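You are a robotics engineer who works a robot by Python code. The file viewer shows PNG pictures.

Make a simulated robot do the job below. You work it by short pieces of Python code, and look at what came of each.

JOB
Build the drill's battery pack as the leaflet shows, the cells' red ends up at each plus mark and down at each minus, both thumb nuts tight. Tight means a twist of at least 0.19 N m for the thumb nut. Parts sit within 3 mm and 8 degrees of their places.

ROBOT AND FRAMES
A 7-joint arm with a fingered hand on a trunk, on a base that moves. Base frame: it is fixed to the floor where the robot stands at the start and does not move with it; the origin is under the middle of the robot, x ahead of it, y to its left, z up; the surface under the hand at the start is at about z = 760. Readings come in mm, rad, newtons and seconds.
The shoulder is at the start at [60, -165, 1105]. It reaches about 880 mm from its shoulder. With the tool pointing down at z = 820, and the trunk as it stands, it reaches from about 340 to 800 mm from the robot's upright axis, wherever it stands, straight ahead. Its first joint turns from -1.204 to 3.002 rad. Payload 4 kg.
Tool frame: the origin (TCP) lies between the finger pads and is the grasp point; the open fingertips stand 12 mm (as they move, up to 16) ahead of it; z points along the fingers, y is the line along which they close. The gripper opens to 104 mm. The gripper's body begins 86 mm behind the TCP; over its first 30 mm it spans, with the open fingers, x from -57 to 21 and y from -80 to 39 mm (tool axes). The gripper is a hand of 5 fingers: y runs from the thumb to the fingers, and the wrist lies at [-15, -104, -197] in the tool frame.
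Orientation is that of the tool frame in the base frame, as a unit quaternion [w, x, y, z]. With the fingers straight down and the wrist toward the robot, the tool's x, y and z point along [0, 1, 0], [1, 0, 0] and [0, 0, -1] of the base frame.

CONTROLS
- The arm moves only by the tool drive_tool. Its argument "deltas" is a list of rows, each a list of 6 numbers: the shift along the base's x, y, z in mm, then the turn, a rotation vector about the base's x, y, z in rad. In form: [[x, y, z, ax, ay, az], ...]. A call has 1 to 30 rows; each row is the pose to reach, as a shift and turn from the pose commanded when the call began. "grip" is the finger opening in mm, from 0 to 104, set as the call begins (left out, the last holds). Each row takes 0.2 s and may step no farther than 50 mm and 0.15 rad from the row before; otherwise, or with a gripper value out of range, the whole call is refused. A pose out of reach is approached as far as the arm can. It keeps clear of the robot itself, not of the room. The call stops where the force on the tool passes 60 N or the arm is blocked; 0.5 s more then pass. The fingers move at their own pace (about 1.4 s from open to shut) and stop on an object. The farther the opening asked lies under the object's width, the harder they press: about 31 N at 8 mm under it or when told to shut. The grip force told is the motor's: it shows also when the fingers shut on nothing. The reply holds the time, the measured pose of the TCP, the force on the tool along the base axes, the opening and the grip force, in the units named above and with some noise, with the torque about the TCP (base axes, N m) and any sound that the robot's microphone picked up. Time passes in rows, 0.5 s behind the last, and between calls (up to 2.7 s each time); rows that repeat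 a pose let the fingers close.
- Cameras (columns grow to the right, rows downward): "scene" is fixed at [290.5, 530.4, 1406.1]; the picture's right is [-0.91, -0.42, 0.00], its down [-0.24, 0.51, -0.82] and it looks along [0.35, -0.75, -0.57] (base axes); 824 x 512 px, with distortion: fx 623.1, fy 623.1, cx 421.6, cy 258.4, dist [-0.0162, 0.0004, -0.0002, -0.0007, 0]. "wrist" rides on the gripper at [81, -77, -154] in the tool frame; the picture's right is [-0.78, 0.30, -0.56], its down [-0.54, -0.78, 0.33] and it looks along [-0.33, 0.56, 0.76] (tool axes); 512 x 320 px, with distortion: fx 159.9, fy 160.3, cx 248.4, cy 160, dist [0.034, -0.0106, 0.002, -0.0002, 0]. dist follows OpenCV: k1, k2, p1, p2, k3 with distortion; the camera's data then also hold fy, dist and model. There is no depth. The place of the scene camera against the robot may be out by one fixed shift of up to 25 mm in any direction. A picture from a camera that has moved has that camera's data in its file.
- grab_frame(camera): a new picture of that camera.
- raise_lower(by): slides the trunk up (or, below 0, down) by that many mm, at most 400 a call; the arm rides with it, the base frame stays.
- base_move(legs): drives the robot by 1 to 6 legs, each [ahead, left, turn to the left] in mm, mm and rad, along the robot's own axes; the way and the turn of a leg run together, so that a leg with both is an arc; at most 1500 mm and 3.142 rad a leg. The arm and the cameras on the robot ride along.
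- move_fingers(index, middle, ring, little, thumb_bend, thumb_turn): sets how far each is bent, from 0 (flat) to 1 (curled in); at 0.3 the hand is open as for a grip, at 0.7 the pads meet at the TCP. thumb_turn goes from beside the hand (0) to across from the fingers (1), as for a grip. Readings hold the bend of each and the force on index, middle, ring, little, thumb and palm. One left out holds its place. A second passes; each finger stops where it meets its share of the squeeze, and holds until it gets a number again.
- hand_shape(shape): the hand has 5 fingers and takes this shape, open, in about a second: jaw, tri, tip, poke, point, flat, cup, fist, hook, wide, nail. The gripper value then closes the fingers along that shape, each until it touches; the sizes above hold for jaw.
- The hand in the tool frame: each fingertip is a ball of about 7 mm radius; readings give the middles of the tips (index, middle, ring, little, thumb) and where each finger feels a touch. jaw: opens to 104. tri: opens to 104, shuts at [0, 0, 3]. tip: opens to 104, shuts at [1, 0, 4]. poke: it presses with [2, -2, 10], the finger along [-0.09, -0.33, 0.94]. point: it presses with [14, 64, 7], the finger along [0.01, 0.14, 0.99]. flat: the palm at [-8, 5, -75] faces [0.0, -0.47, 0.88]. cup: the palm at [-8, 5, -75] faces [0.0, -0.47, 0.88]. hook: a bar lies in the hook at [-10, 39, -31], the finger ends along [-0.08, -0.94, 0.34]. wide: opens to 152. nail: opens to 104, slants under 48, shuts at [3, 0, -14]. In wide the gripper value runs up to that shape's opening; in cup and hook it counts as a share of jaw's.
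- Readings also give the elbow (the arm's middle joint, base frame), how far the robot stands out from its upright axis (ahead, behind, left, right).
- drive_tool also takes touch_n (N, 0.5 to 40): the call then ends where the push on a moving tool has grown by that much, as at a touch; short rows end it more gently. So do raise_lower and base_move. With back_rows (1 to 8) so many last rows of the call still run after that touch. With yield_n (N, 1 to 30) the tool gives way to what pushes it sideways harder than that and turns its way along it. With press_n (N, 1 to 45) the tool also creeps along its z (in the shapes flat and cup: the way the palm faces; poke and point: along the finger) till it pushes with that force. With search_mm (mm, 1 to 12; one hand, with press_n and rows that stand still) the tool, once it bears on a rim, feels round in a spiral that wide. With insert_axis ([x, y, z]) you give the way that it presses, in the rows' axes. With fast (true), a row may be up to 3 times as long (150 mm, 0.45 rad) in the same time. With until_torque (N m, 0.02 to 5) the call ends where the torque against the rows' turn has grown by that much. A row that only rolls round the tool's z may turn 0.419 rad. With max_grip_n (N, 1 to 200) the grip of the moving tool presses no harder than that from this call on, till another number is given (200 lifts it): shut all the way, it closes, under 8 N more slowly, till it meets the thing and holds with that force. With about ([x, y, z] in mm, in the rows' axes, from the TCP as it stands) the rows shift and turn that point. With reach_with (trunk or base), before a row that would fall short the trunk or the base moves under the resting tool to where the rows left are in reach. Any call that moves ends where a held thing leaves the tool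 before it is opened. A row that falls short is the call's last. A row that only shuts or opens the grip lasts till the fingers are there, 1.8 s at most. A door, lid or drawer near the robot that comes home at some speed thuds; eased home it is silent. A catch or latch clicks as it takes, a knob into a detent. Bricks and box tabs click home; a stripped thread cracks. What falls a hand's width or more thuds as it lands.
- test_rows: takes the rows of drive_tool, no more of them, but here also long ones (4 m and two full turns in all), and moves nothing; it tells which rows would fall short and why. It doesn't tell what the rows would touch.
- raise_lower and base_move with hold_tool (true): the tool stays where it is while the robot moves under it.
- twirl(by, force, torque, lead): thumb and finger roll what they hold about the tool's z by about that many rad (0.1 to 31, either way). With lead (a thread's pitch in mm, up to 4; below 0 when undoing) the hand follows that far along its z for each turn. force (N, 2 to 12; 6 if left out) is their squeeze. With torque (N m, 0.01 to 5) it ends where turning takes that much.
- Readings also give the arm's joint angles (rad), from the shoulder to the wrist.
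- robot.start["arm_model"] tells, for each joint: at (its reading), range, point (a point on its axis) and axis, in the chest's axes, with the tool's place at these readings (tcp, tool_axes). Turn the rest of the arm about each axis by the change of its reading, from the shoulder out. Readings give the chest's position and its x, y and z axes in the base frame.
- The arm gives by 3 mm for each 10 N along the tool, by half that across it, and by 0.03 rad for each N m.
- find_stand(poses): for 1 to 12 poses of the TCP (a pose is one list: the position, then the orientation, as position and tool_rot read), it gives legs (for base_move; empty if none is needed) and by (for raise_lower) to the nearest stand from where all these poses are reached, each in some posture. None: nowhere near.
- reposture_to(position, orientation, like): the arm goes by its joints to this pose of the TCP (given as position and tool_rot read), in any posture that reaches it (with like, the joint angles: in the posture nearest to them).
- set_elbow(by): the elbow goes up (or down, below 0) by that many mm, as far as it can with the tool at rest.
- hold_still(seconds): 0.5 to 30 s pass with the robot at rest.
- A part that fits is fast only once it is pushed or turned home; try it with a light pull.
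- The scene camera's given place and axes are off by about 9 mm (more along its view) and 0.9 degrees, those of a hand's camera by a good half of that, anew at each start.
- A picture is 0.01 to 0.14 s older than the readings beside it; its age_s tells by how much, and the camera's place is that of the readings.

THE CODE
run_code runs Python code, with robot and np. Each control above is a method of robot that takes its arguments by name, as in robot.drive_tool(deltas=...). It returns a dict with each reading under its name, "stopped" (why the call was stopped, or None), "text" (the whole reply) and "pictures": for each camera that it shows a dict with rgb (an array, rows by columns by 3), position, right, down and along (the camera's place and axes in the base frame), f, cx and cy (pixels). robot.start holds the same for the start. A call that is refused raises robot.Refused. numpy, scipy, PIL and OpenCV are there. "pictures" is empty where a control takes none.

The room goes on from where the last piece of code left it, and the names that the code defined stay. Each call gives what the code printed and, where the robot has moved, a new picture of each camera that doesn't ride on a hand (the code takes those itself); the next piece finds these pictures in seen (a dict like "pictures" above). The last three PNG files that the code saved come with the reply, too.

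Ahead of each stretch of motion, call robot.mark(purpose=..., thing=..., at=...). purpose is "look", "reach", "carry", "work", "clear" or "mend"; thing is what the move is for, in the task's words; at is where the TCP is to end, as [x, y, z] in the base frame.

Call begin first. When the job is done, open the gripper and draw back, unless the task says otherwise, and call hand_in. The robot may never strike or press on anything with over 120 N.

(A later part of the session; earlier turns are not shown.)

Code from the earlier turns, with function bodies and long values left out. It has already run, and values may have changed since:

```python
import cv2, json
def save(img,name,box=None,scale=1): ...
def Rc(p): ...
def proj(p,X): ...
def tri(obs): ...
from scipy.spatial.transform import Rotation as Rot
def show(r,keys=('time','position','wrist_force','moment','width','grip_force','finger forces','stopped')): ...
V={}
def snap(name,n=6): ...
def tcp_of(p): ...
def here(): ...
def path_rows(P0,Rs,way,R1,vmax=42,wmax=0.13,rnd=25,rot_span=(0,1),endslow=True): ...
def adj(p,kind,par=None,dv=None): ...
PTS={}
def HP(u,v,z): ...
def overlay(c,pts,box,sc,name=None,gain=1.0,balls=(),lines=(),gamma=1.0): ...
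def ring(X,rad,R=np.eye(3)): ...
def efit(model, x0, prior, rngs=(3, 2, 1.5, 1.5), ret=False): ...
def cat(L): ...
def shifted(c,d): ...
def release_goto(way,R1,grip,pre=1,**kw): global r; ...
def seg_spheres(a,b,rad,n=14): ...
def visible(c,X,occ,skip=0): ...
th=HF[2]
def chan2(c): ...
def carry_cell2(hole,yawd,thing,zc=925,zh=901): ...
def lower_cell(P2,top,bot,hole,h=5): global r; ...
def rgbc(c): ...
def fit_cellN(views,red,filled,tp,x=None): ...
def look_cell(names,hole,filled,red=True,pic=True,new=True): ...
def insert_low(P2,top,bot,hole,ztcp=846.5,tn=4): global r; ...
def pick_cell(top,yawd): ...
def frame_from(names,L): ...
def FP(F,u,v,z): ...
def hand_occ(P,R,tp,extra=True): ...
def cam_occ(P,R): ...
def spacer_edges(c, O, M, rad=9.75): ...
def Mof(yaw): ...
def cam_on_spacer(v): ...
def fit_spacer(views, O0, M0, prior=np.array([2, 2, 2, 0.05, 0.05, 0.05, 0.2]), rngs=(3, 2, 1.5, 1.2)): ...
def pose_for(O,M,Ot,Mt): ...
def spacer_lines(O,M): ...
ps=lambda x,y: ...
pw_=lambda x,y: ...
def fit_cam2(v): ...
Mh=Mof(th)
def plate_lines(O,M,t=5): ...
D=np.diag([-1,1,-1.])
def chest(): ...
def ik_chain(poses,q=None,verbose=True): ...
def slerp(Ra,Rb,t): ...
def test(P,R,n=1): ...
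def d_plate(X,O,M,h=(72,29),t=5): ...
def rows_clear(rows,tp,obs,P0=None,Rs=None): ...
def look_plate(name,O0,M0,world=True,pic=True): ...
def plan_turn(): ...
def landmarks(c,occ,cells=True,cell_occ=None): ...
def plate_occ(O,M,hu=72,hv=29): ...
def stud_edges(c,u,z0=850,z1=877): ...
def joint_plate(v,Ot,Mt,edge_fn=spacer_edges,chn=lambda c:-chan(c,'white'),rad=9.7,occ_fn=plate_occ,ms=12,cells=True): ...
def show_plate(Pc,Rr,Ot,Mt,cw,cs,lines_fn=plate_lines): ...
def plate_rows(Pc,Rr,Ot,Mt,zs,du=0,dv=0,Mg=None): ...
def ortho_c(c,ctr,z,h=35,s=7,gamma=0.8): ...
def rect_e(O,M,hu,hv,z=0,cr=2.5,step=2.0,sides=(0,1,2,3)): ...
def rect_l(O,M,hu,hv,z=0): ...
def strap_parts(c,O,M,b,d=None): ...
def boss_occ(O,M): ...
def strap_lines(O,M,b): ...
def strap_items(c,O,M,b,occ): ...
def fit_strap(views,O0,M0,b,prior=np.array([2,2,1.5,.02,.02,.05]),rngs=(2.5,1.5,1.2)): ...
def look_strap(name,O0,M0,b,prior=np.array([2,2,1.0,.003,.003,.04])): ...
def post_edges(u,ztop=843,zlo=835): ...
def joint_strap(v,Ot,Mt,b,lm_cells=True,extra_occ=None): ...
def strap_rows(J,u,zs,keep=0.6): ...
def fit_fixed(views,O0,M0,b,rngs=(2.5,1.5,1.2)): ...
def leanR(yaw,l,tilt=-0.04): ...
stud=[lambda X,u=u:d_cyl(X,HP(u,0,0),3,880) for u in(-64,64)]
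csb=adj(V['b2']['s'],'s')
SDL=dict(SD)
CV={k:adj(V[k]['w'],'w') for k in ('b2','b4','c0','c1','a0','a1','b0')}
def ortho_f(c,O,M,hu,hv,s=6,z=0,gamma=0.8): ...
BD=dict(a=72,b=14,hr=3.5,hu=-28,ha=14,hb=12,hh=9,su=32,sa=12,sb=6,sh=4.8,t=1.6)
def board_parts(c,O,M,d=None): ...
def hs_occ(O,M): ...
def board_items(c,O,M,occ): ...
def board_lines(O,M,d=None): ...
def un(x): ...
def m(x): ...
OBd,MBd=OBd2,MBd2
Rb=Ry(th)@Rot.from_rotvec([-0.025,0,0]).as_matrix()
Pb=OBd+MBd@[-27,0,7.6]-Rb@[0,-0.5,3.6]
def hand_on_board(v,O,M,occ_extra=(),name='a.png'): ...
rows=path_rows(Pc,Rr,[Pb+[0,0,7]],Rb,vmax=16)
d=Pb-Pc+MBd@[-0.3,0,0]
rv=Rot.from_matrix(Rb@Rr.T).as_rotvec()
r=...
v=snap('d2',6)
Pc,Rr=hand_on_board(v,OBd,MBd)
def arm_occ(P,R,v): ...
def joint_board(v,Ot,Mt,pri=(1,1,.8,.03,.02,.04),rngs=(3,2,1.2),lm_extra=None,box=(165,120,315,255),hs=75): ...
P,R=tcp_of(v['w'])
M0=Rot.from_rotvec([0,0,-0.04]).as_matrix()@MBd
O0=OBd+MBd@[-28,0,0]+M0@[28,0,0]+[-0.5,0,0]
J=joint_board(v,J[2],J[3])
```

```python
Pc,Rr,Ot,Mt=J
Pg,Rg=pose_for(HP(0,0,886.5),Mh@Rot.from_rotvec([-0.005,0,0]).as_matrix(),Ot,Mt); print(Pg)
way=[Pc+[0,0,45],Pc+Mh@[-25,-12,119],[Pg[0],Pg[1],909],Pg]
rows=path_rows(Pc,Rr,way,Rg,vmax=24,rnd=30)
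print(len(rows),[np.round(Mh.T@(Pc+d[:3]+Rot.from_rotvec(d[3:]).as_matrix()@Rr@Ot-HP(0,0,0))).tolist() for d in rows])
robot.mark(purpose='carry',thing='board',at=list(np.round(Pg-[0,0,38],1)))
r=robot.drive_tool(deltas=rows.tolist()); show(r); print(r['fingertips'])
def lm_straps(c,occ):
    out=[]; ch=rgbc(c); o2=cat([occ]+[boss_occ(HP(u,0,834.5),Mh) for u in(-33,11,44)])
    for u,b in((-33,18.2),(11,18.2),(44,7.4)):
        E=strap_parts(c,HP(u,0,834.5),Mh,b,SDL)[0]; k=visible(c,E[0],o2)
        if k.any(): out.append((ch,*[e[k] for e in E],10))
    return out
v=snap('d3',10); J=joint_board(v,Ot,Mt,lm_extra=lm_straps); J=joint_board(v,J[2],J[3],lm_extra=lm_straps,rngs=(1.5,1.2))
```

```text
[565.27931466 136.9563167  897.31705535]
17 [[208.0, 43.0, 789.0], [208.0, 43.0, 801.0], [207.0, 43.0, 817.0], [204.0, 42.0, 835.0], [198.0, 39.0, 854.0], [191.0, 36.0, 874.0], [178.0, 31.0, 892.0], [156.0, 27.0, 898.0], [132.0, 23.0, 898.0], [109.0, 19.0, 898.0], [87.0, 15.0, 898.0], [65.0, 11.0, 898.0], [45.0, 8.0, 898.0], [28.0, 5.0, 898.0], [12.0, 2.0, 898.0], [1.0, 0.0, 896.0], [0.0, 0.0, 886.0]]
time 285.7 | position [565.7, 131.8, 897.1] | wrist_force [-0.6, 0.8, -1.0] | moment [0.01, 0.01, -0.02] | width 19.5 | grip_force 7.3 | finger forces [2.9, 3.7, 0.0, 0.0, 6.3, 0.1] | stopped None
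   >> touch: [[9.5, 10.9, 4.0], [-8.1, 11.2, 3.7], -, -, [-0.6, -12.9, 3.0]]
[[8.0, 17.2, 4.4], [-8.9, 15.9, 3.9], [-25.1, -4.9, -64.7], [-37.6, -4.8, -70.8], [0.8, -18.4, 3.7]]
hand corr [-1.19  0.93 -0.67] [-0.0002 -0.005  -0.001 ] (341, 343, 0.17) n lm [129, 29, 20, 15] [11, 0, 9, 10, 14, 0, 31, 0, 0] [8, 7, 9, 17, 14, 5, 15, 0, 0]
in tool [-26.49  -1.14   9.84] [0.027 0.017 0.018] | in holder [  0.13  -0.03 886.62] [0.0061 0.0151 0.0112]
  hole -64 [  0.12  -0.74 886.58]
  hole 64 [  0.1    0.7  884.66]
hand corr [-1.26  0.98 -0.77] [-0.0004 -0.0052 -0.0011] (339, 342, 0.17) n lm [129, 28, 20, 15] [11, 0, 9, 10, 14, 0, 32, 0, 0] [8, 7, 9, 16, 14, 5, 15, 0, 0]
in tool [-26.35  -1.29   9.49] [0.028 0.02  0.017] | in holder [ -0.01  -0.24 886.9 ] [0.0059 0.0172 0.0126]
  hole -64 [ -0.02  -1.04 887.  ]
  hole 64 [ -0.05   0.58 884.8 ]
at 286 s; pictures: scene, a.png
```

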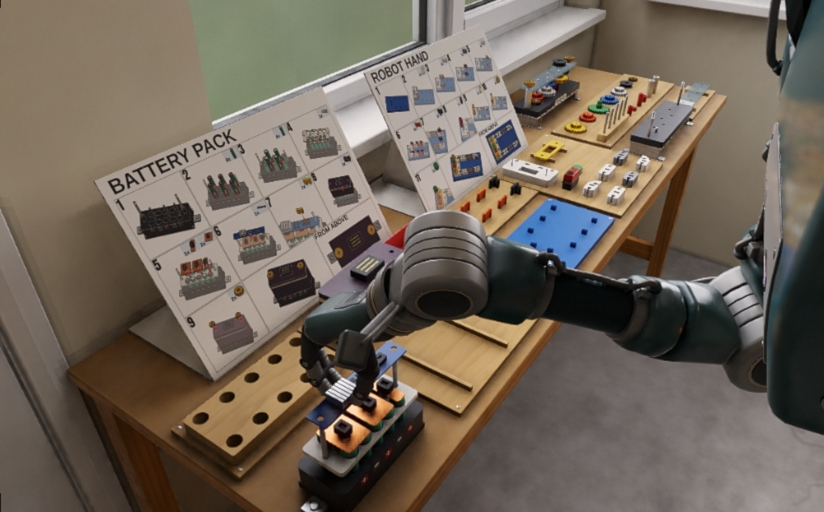

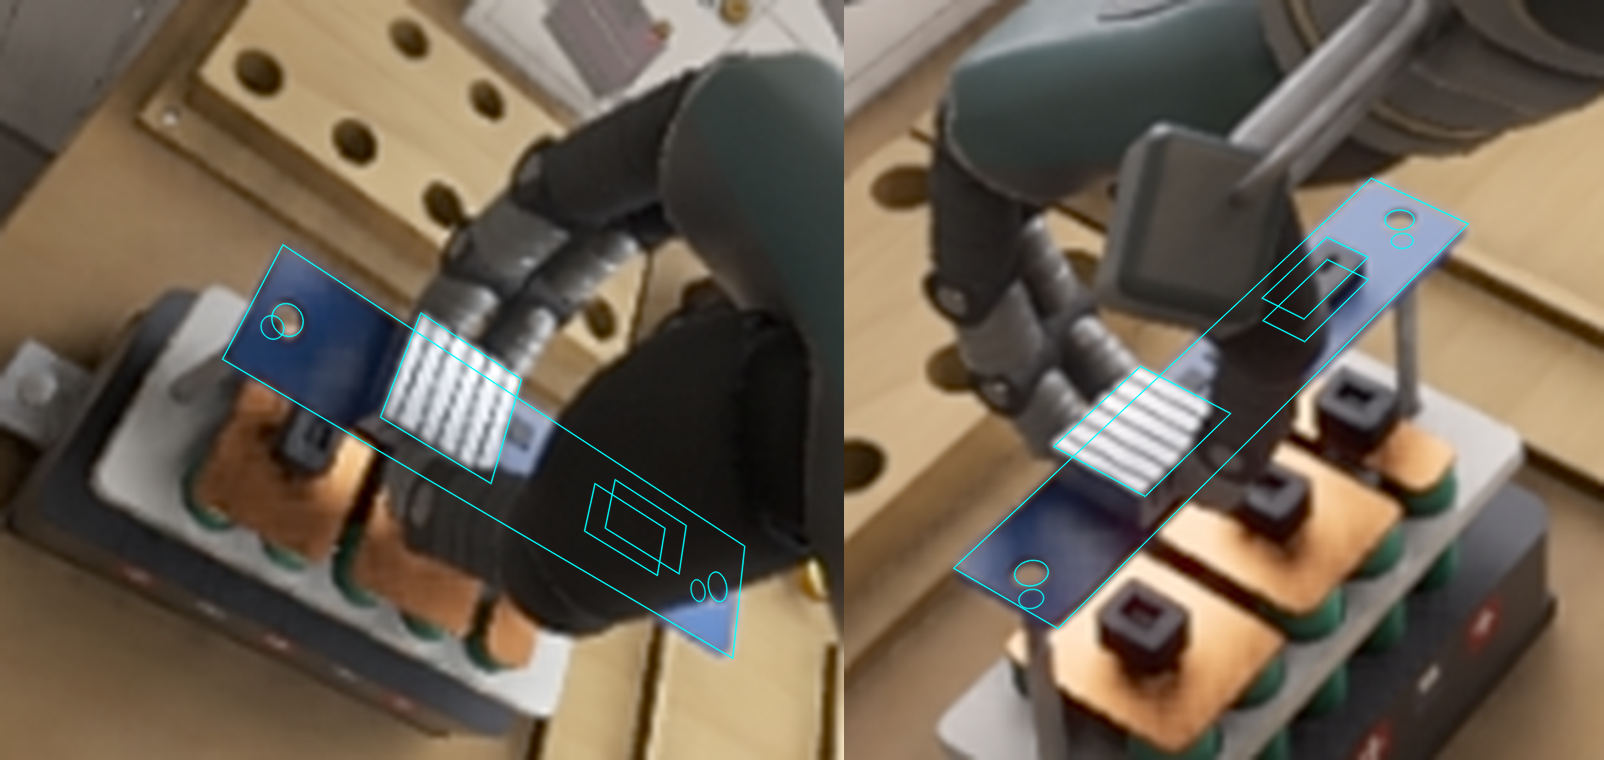

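```python
Pc,Rr,_,Mt=J; Ot=np.array([-26.85,-0.85,10.35]); Mt=Mt@Rot.from_rotvec([0,-0.005,-0.0025]).as_matrix()
Mg=Mh@Rot.from_rotvec([0.004,0.006,0]).as_matrix()
rows=plate_rows(Pc,Rr,Ot,Mt,[885,883.5,882.3,881.1,879.9,878.7,877.5,876,874],Mg=Mg); print(np.round(rows[0],4))
r=robot.drive_tool(deltas=rows,touch_n=1.6); show(r); print(r['fingertips'])
v=snap('d4',10); J=joint_board(v,Ot,Mt,lm_extra=lm_straps,pri=(.5,.5,.4,.02,.02,.03))
```

```text
[ 0.1288  0.5254 -1.2228 -0.0058  0.0029 -0.0101]
time 287.8 | position [566.1, 133.3, 886.1] | wrist_force [0.0, -0.2, 0.0] | moment [-0.03, -0.01, 0.0] | width 19.5 | grip_force 8.3 | finger forces [2.8, 3.8, 0.0, 0.0, 6.4, 0.0] | stopped None
   >> touch: [[9.5, 11.2, 3.6], [-8.3, 11.0, 4.0], -, -, [0.0, -12.9, 3.1]]
[[8.0, 17.2, 4.4], [-8.9, 15.9, 3.9], [-25.1, -4.9, -64.7], [-37.6, -4.8, -70.8], [0.8, -18.4, 3.7]]
hand corr [-1.23  1.9  -0.15] [-0.0061 -0.0039 -0.0027] (273, 276, 0.16) n lm [126, 24, 17] [11, 0, 9, 10, 0, 0, 32, 0, 0] [8, 5, 9, 17, 5, 2, 1, 0, 0]
in tool [-26.66  -0.83  10.34] [0.024 0.018 0.015] | in holder [ -0.85  -0.15 875.36] [0.0117 0.0076 0.0041]
  hole -64 [ -0.85  -0.4  874.85]
  hole 64 [ -0.86   0.12 873.88]
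at 288 s; pictures: scene, a.png
```

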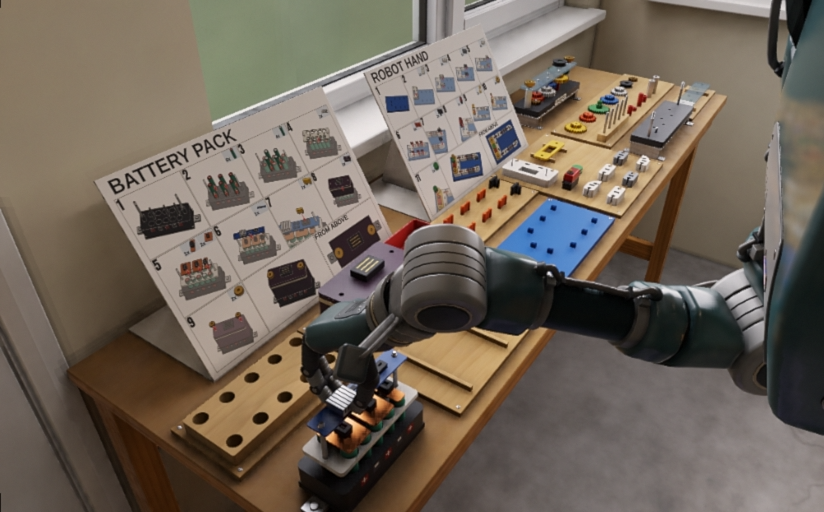

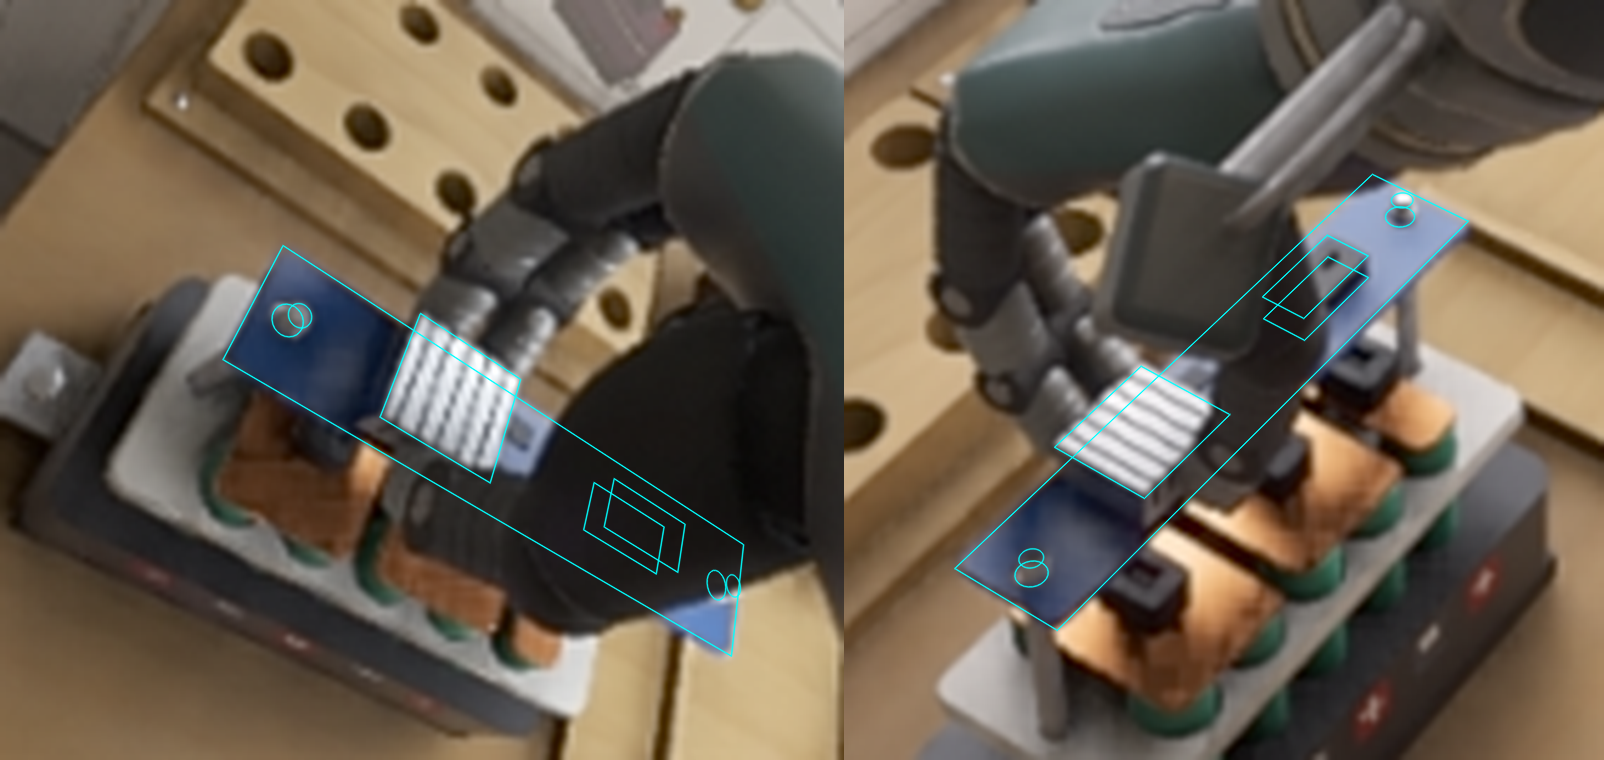

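```python
du=Mh@[0.45,0.1,0]
rows=[list(du*min(1,k/2)+[0,0,-z])+[0,0,0] for k,z in enumerate([4,9,14,19,23,25.5,27,28.5,30,31.5],1)]
r=robot.drive_tool(deltas=rows,touch_n=2.5); show(r); print(r['fingertips'])
v=snap('d5',10); J=joint_board(v,J[2],J[3],lm_extra=lm_straps,pri=(.5,.5,.4,.02,.02,.03))
```

```text
time 290.1 | position [566.8, 134.1, 858.8] | wrist_force [-0.7, -0.6, 0.8] | moment [-0.02, -0.04, 0.0] | width 19.4 | grip_force 8.0 | finger forces [2.6, 4.1, 0.1, 0.0, 7.1, 0.0] | stopped stopped in row 9: the force on the tool changed by as much as was asked; the commanded pose now lies on the row's line, as far along as the tool got
   >> touch: [[8.5, 11.1, 3.6], [-8.8, 11.5, 4.9], -, -, [-0.7, -12.6, 3.3]] / stopped in row 9: the force on the tool changed by as much as was asked; the commanded pose now lies on the row's line, as far along as the tool got
[[8.8, 16.1, 3.8], [-8.9, 15.9, 3.9], [-24.3, -4.5, -64.2], [-37.6, -4.8, -70.8], [-0.9, -18.7, 3.0]]
hand corr [-1.61  1.68 -1.  ] [-0.0031 -0.0055 -0.0007] (223, 225, 0.17) n lm [111, 17, 3] [7, 0, 9, 11, 0, 0, 32, 0, 0] [4, 2, 9, 16, 0, 4, 0, 0, 0]
in tool [-27.23  -0.91  10.23] [0.052 0.006 0.011] | in holder [ -0.2    0.33 847.62] [-0.0138 -0.0059  0.0086]
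  hole -64 [ -0.19  -0.24 846.24]
  hole 64 [ -0.2    0.87 847.  ]
at 290 s; pictures: scene, a.png
```

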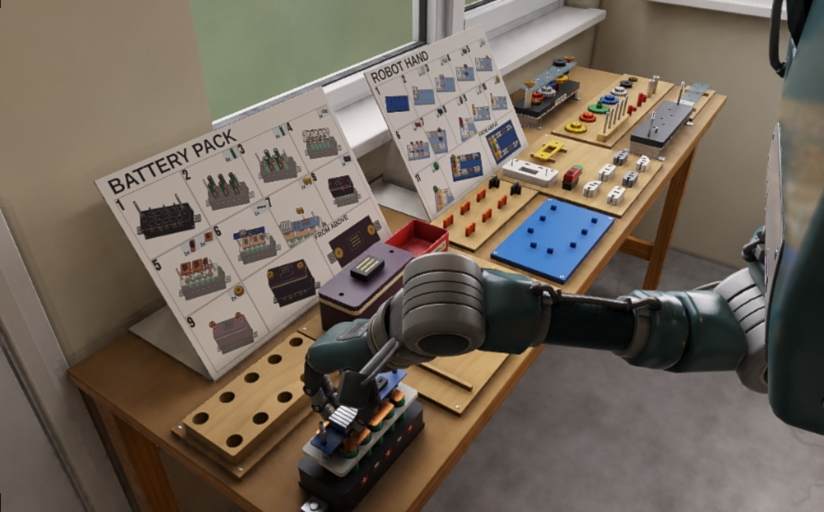

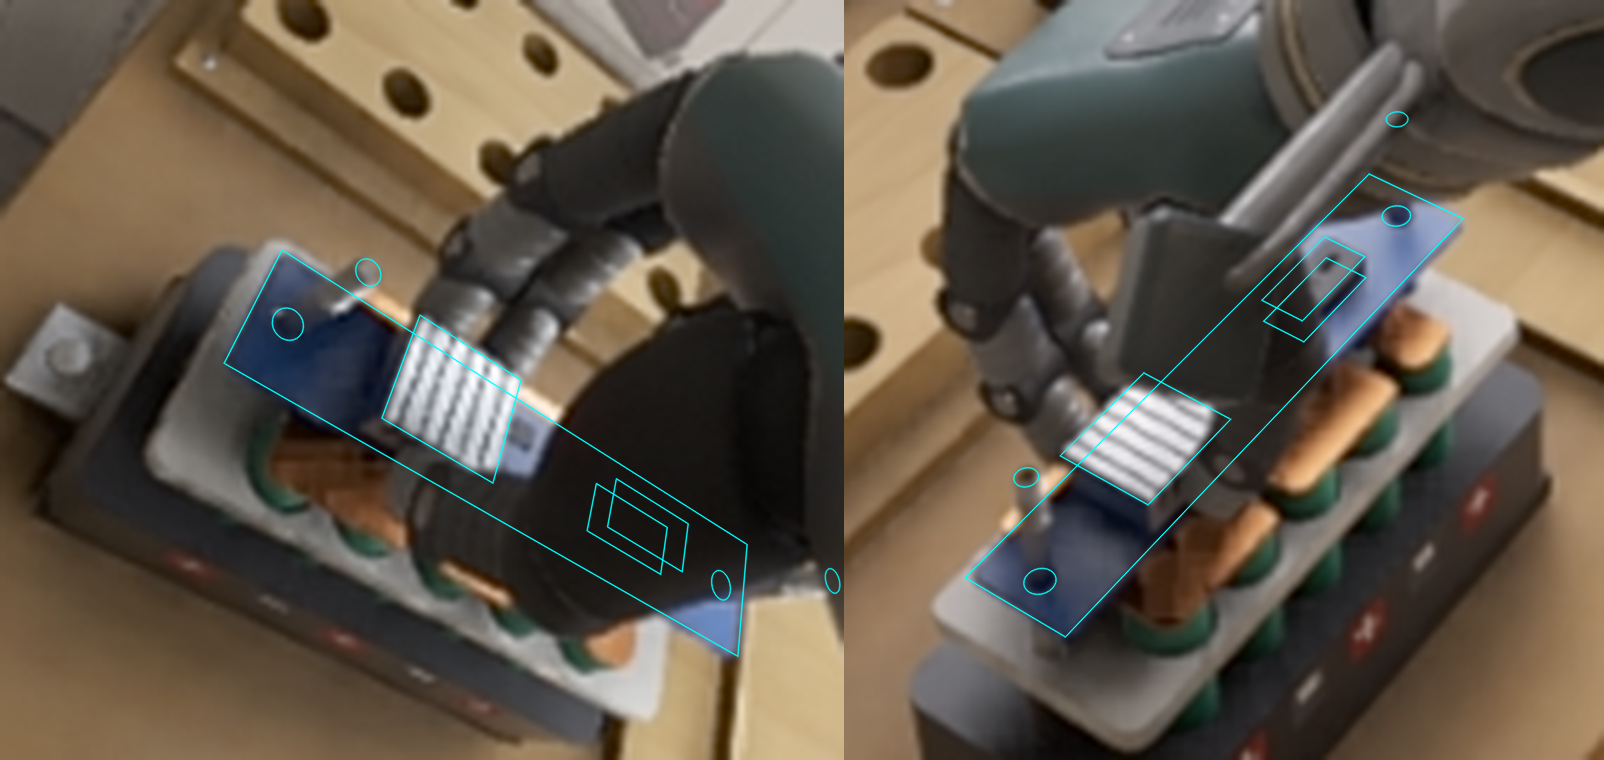

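```python
F0=np.array([547,-287,778.])
ims=[]
allv={k:adj(V[k]['w'],'w') for k in V}
best=[]
for k,c in allv.items():
    uv=proj(c,F0)[0]; dist=np.linalg.norm(c['position']-F0); cc=(F0-c['position'])@Rc(c)
    P_,R_=tcp_of(V[k]['w'])
    if cc[2]>0 and 15<uv[0]<497 and 15<uv[1]<305 and visible(c,F0[None],hand_occ(P_,R_,V[k]['r']['fingertips']))[0]: best.append((round(dist),k,np.round(c['position']-F0).tolist()))
print(sorted(best)[:20])
def crop(c,X,hmm,sz=400,gamma=0.8,lines=()):
    q=proj(c,X)[0]; s=np.linalg.norm(proj(c,X+c['down']*1)[0]-q); h=max(int(hmm*s),6); q=q.astype(int)
    return cv2.resize(overlay(c,[],(q[0]-h,q[1]-h,q[0]+h,q[1]+h),sz/2/h,gamma=gamma,lines=lines),(sz,sz))
ims=[crop(c,F0,26) for c in (allv['b2'],allv['b4'],allv['a0'],allv['a1'],allv['a2'],allv['c3'],csb,CV['v1'])]
save(np.vstack([np.hstack(ims[:4]),np.hstack(ims[4:])]),'a.png')
save(np.hstack([overlay(csb,[],(270,185,335,250),10),overlay(allv['d0'],[],(265,60,330,125),10)]),'b.png')
```

```text
[(181, 'b3', [-16.0, 90.0, 157.0]), (182, 'b4', [-12.0, 91.0, 157.0]), (182, 'b5', [-11.0, 91.0, 158.0]), (192, 'b0', [-15.0, 92.0, 168.0]), (192, 'b1', [-15.0, 92.0, 168.0]), (192, 'b2', [-15.0, 92.0, 168.0]), (227, 'a1', [-24.0, 163.0, 157.0]), (228, 'a2', [-22.0, 163.0, 158.0]), (238, 'a3', [-23.0, 163.0, 171.0]), (248, 'a0', [-18.0, 156.0, 192.0]), (392, 'd0', [-37.0, 305.0, 244.0]), (394, 'g3a', [71.0, 313.0, 227.0]), (427, 'v2', [-60.0, 252.0, 340.0]), (459, 's10', [127.0, 372.0, 237.0]), (459, 's9', [127.0, 372.0, 237.0]), (571, 'v1', [-104.0, 216.0, 519.0])]
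at 290 s; pictures: a.png, b.png
```

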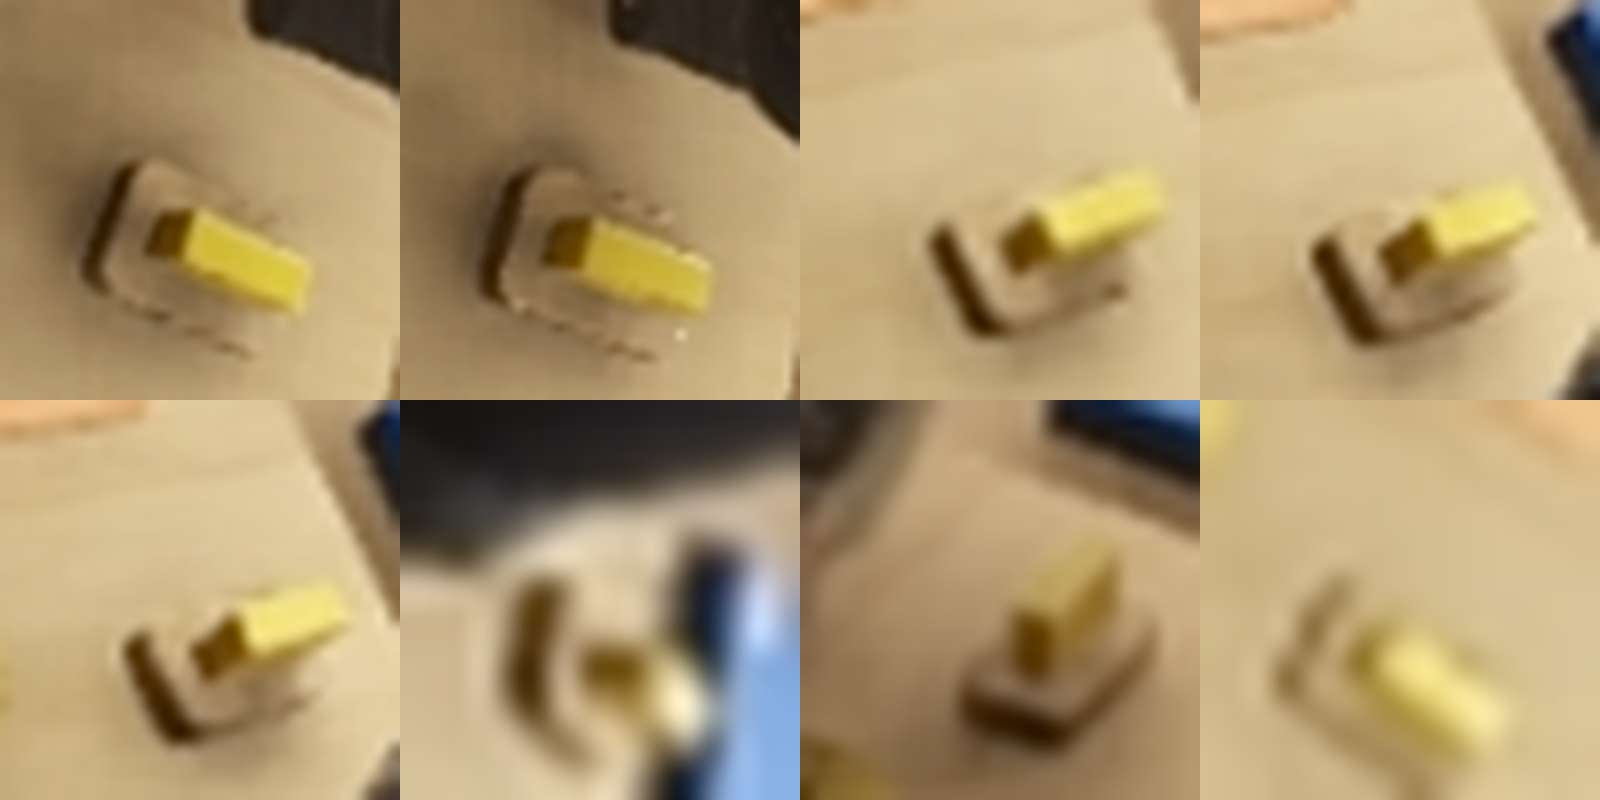

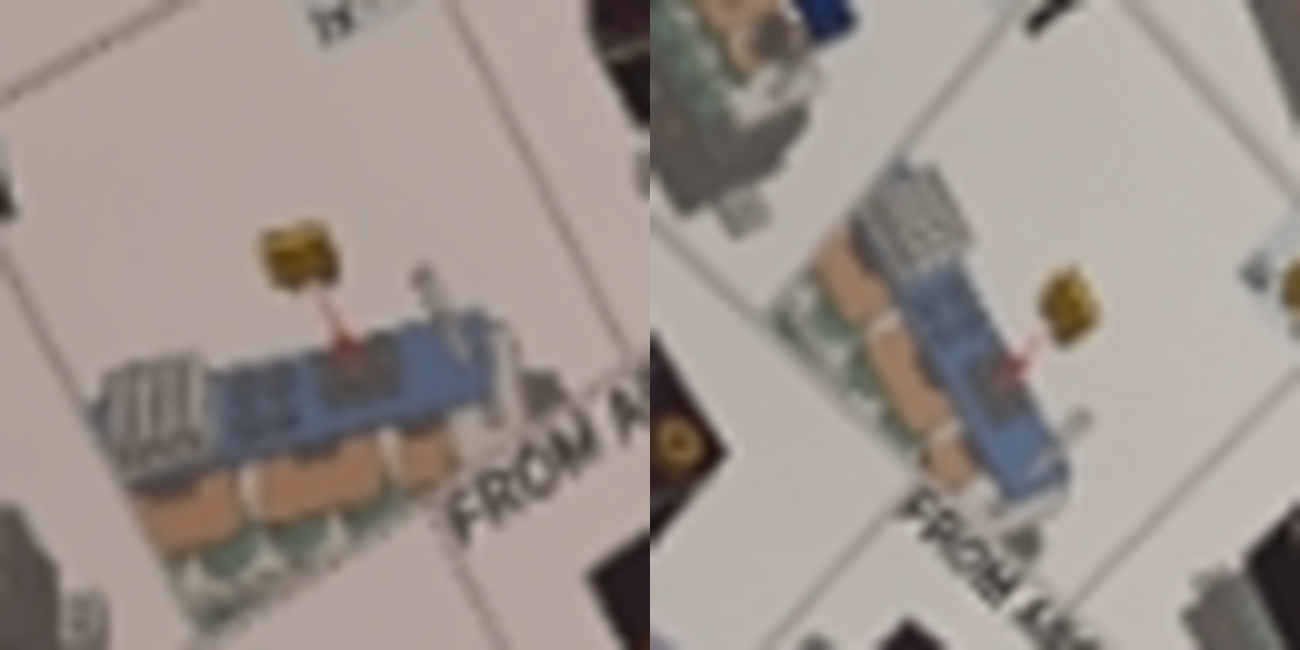

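```python
FD=dict(a=9.5,b=3,h=11)
def box_edges(c,O,M,a,b,h,n=8,cr=1.0,inner=True):
    # O = centre of the TOP face; box hangs down by h
    q=M.T@(c['position']-O); su=0 if q[0]>a else (1 if q[0]<-a else None); sv=2 if q[1]>b else (3 if q[1]<-b else None)
    vis=[s for s in(su,sv) if s is not None]
    L=[rect_e(O,M,a,b,0,cr,n,[s for s in range(4) if inner or s not in vis])]
    if vis: L.append(rect_e(O,M,a,b,-h,cr,n,vis))
    def faces(i,j): return [(0 if i>0 else 1) in vis,(2 if j>0 else 3) in vis]
    for i in(-1,1):
        for j in(-1,1):
            f=faces(i,j)
            if sum(f)==1:
                z=np.linspace(-h+1,-1,6); X=np.c_[np.full(6,i*a),np.full(6,j*b),z]; nrm=np.array([0,j,0.]) if f[0] else np.array([i,0,0.])
                L.append((O+X@M.T,np.tile(M[:,2],(6,1)),O+(X+nrm)@M.T))
    return cat(L)
def box_lines(O,M,a,b,h): return [rect_l(O,M,a,b),rect_l(O,M,a,b,-h)]+[O+np.array([[i*a,j*b,0],[i*a,j*b,-h]])@M.T for i in(-1,1) for j in(-1,1)]
FV={'S':csb,'b2':shifted(allv['b2'],np.r_[-0.8,2.3,0,0,0,0]),'b4':shifted(allv['b4'],np.r_[-0.8,2.3,0,0,0,0]),'a0':shifted(allv['a0'],np.r_[0.6,2.1,-2.9,0,0,0]),'a1':shifted(allv['a1'],np.r_[0.8,1.5,-0.9,0,0,0]),'v1':CV['v1']}
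def uvc(c,X,hmm,px,sz=400):
    q=proj(c,X)[0]; s=np.linalg.norm(proj(c,X+c['down']*1)[0]-q); h=max(int(hmm*s),6); q=q.astype(int)
    return q-h+np.array(px)*2*h/sz-0.5
obs=[(FV['b2'],uvc(allv['b2'],F0,26,(246,259))),(FV['a0'],uvc(allv['a0'],F0,26,(1100-800,212))),(csb,uvc(csb,F0,26,(1066-800,578-400)))]
X,e=tri(obs); print(X,e)
ims=[ortho_f(FV[k],X,Mh,20,20,12) for k in ('S','b2','b4','a0')]
save(np.hstack(ims),'a.png')
```

```text
[ 541.13363343 -287.959776    784.54403847] [array([0.1, 0.4]), array([0.1, 0. ]), array([-0.3,  0.1])]
at 290 s; pictures: a.png
```

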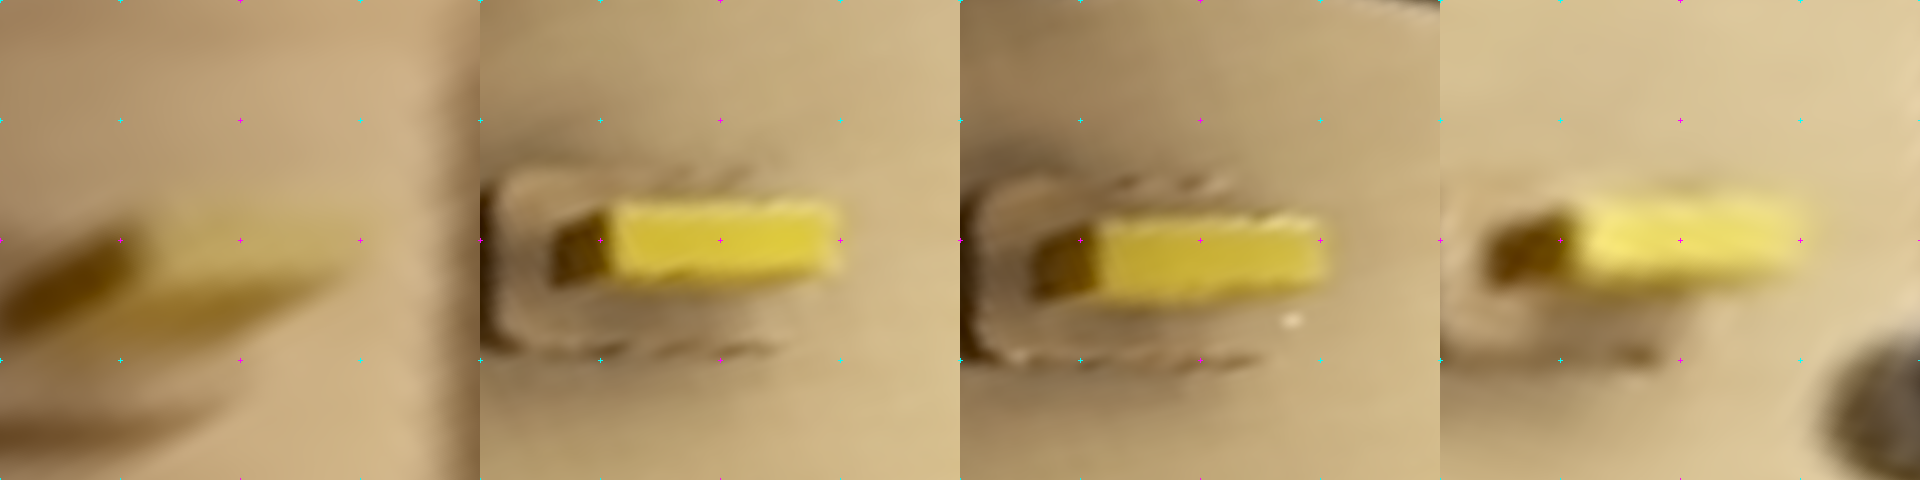

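```python
FO=X.copy(); ks=['S','b2','b4','a0','a1']; chs={k:rgbc(FV[k]) for k in ks}
def un(x): return FO+x[:3],Mof(th+x[3]),x[4:7],{k:shifted(FV[k],np.r_[x[7+3*j:10+3*j],0,0,0]) for j,k in enumerate(ks)}
def m(x):
    O,M,d,cs_=un(x); return [(cs_[k],chs[k],*box_edges(cs_[k],O,M,*d),5) for k in ks]
def box_edges(c,O,M,a,b,h,n=8,cr=1.0,inner=True,q=None):
    q=M.T@(c['position']-O) if q is None else q; vis=[0 if q[0]>0 else 1,2 if q[1]>0 else 3]
    L=[rect_e(O,M,a,b,0,cr,n,[s for s in range(4) if inner or s not in vis]),rect_e(O,M,a,b,-h,cr,n,vis)]
    for i in(-1,1):
        for j in(-1,1):
            f=[(0 if i>0 else 1) in vis,(2 if j>0 else 3) in vis]
            if sum(f)==1:
                z=np.linspace(-h+1,-1,6); X=np.c_[np.full(6,i*a),np.full(6,j*b),z]; nrm=np.array([0,j,0.]) if f[0] else np.array([i,0,0.])
                L.append((O+X@M.T,np.tile(M[:,2],(6,1)),O+(X+nrm)@M.T))
    return cat(L)
x0=np.r_[0,0,0,0,9.5,3,11.5,np.zeros(15)]; x0[7+6:7+9]=Mh@[0,1.2,0]
x,i=efit(m,x0,np.r_[1,1,1,.03,1,.5,2,[.1]*3,[.7]*12],(2,1.5,1.2)); O,M,d,cs_=un(x); print(np.round(x,2),i,O)
FO2,FM,FDv=O,M,d
ims=[crop(cs_[k],O-[0,0,5],18,380,lines=box_lines(O,M,*d)) for k in ks]
S0=OBd+MBd@[32,0,BD['sh']]
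sv={'b2':FV['b2'],'a0':FV['a0'],'a1':FV['a1'],'c1':shifted(allv['c1'],np.r_[-.1,-.1,-.4,0,0,0]),'c0':shifted(allv['c0'],np.r_[.1,.3,-.4,0,0,0])}
ims2=[cv2.resize(ortho_f(c,S0,MBd,15,15,13),(380,380)) for c in sv.values()]
save(np.vstack([np.hstack(ims),np.hstack(ims2)]),'a.png')
```

```text
[-0.49 -0.72  0.3   0.01  9.42  2.77 10.26  0.06  0.03 -0.01 -0.64 -0.44  0.12  0.64 -0.32 -0.2  -0.85  0.04  0.16 -0.57 -0.49  0.46] (285, 300, 0.09) [ 540.64492307 -288.68391812  784.84695083]
at 290 s; pictures: a.png
```

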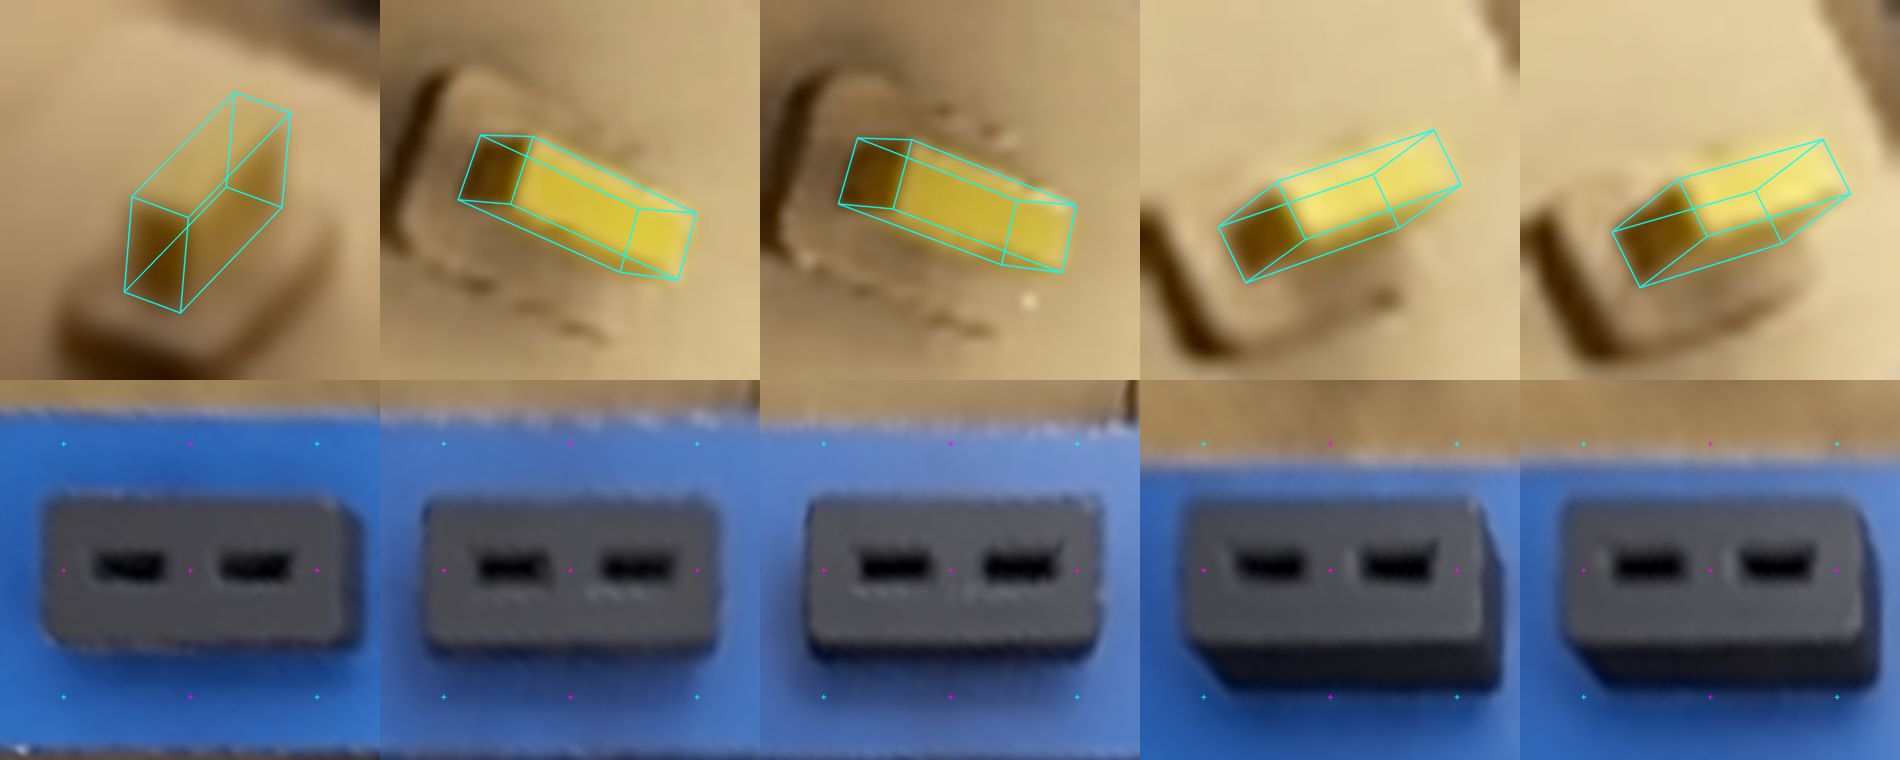

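```python
Rf=leanR(th+0.005,6)
PIN=np.array([0.4,-0.7,3.6])
Pf=FO2+[0,0,-2.3]-Rf@PIN; print(Pf)
Pi=HP(32,0,854.6+10.3-2.3)-Rf@PIN
tpf=[[1,8,4.5],[-8.4,-2.1,-57.5],[-25.9,-3.7,-65.6],[-37,-5.3,-70.8],[0.1,-9,2.8]]
tpf2=[[1,15,4.5],[-8.2,-4.2,-47.5],[-25,-7,-55.5],[-35.8,-8.3,-61.5],[0.1,-16,2.8]]
for tp in (tpf,tpf2):
    C,Rr_=hand_occ(Pi,Rf,tp); print('stud clearance',min((f(C)-Rr_+1.5).min() for f in stud))
P0,Rs=here()
way=[P0+[0,0,52],[Pf[0]+8,Pf[1]+230,908],[Pf[0],Pf[1]+30,870],[Pf[0],Pf[1],826]]
rows=path_rows(P0,Rs,way,Rf,rnd=40,vmax=46)
tp_tri=[[9.3,25,3.9],[-9.3,25,2.5],[-25.3,-7.2,-56],[-37,-7.6,-61.8],[0.2,-25.6,2.9]]
cl=rows_clear(rows,tp_tri,stud); print(cl); assert min(cl)>5
robot.mark(purpose='reach',thing='fuse',at=list(np.round(Pf,1)))
release_goto(way,Rf,36,pre=2,rnd=40,vmax=46)
r=robot.hand_shape(shape='tip'); show(r)
v=snap('f0',8); cs=adj(v['s'],'s'); cw=adj(v['w'],'w')
q=proj(cs,HP(0,0,845))[0].astype(int)
save(np.hstack([overlay(cs,[],(q[0]-60,q[1]-60,q[0]+60,q[1]+60),6,lines=board_lines(HP(0,0,847.8),Mh),gamma=0.7),overlay(cw,[],(170,140,290,260),6,lines=box_lines(FO2,FM,*FDv),gamma=0.8)]),'a.png')
```

```text
[ 541.18898804 -288.7936066   786.19413629]
stud clearance 21.817195606087765
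stud clearance 15.743681163668601
[28.1, 29.1, 42.7, 26.2, 21.1, 34.7, 72.4, 99.0, 99.0, 99.0, 99.0, 99.0, 99.0, 99.0]
time 294.6 | position [542.5, -291.3, 826.0] | wrist_force [0.7, -0.7, 0.0] | moment [-0.03, 0.02, 0.01] | width 36.3 | grip_force 0.0 | finger forces [0.0, 0.1, 0.0, 0.1, 0.0, 0.1] | stopped None
   tcp [ 541.  -290.1  825.4] err [-0.1 -1.3 -0.6] rot err [0.0012 0.0028 0.0018] rows 16
time 295.5 | position [542.3, -291.1, 826.2] | wrist_force [-1.1, -0.4, 0.5] | moment [-0.02, 0.01, 0.01] | width 99.7 | grip_force 0.1 | finger forces [0.1, 0.0, 0.0, 0.0, 0.0, 0.0] | stopped None
at 295 s; pictures: scene, a.png
```

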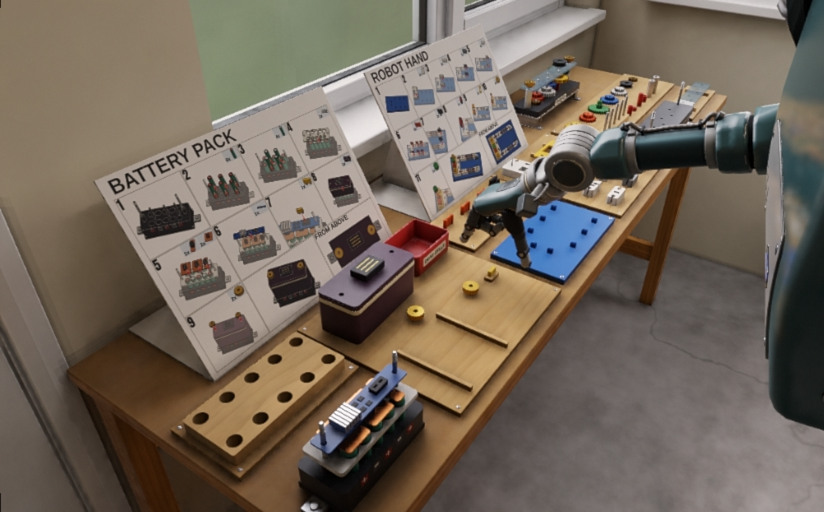

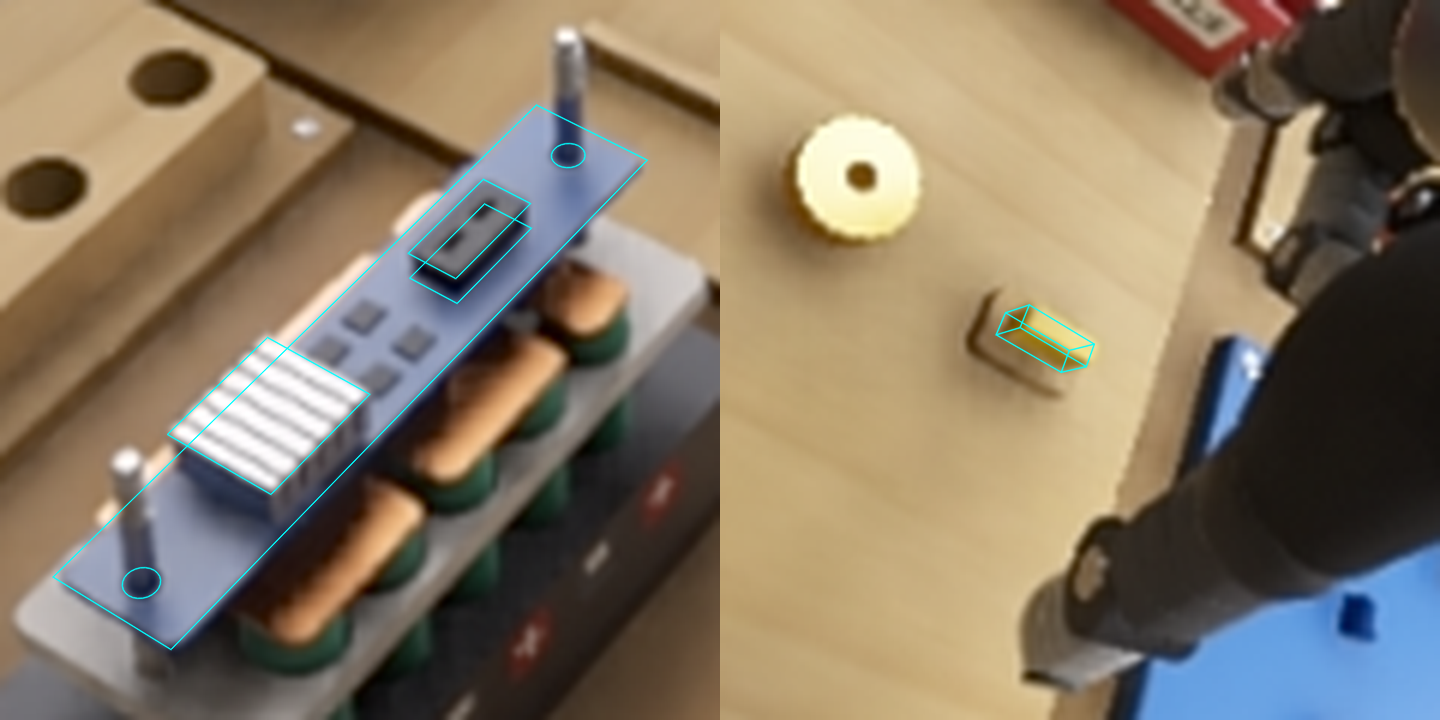

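```python
csf=adj(v['s'],'s'); O0=HP(0,0,847.8); it=board_items(csf,O0,Mh,cat([seg_spheres(HP(u,0,850),HP(u,0,877),4.5,12) for u in(-64,64)])); ch=rgbc(csf)
def m(x): return [(csf,ch,*[e[k] for e in p_],6) for p_,k in zip(board_parts(csf,O0+Mh@x[:3],Mof(th+x[3])),it) if k.any()]
x,i=efit(m,np.zeros(4),np.array([.35,.35,.5,.005]),(2,1.2)); print('board',np.round(x,3),i)
OBS,MBS=O0+Mh@x[:3],Mof(th+x[3])
N1,N2=PTS['nut1'].copy(),PTS['nut2'].copy()
ims=[crop(c,N1-[0,0,6],22,380) for c in (csb,allv['c0'],allv['c1'],allv['a0'],allv['b2'])]+[crop(c,N2-[0,0,6],22,380) for c in (csb,cw,allv['b4'],allv['a0'],allv['a1'])]
save(np.vstack([np.hstack(ims[:5]),np.hstack(ims[5:])]),'a.png')
```

```text
board [ 0.265 -0.028  0.149  0.005] (163, 164, 0.18)
at 295 s; pictures: a.png
```

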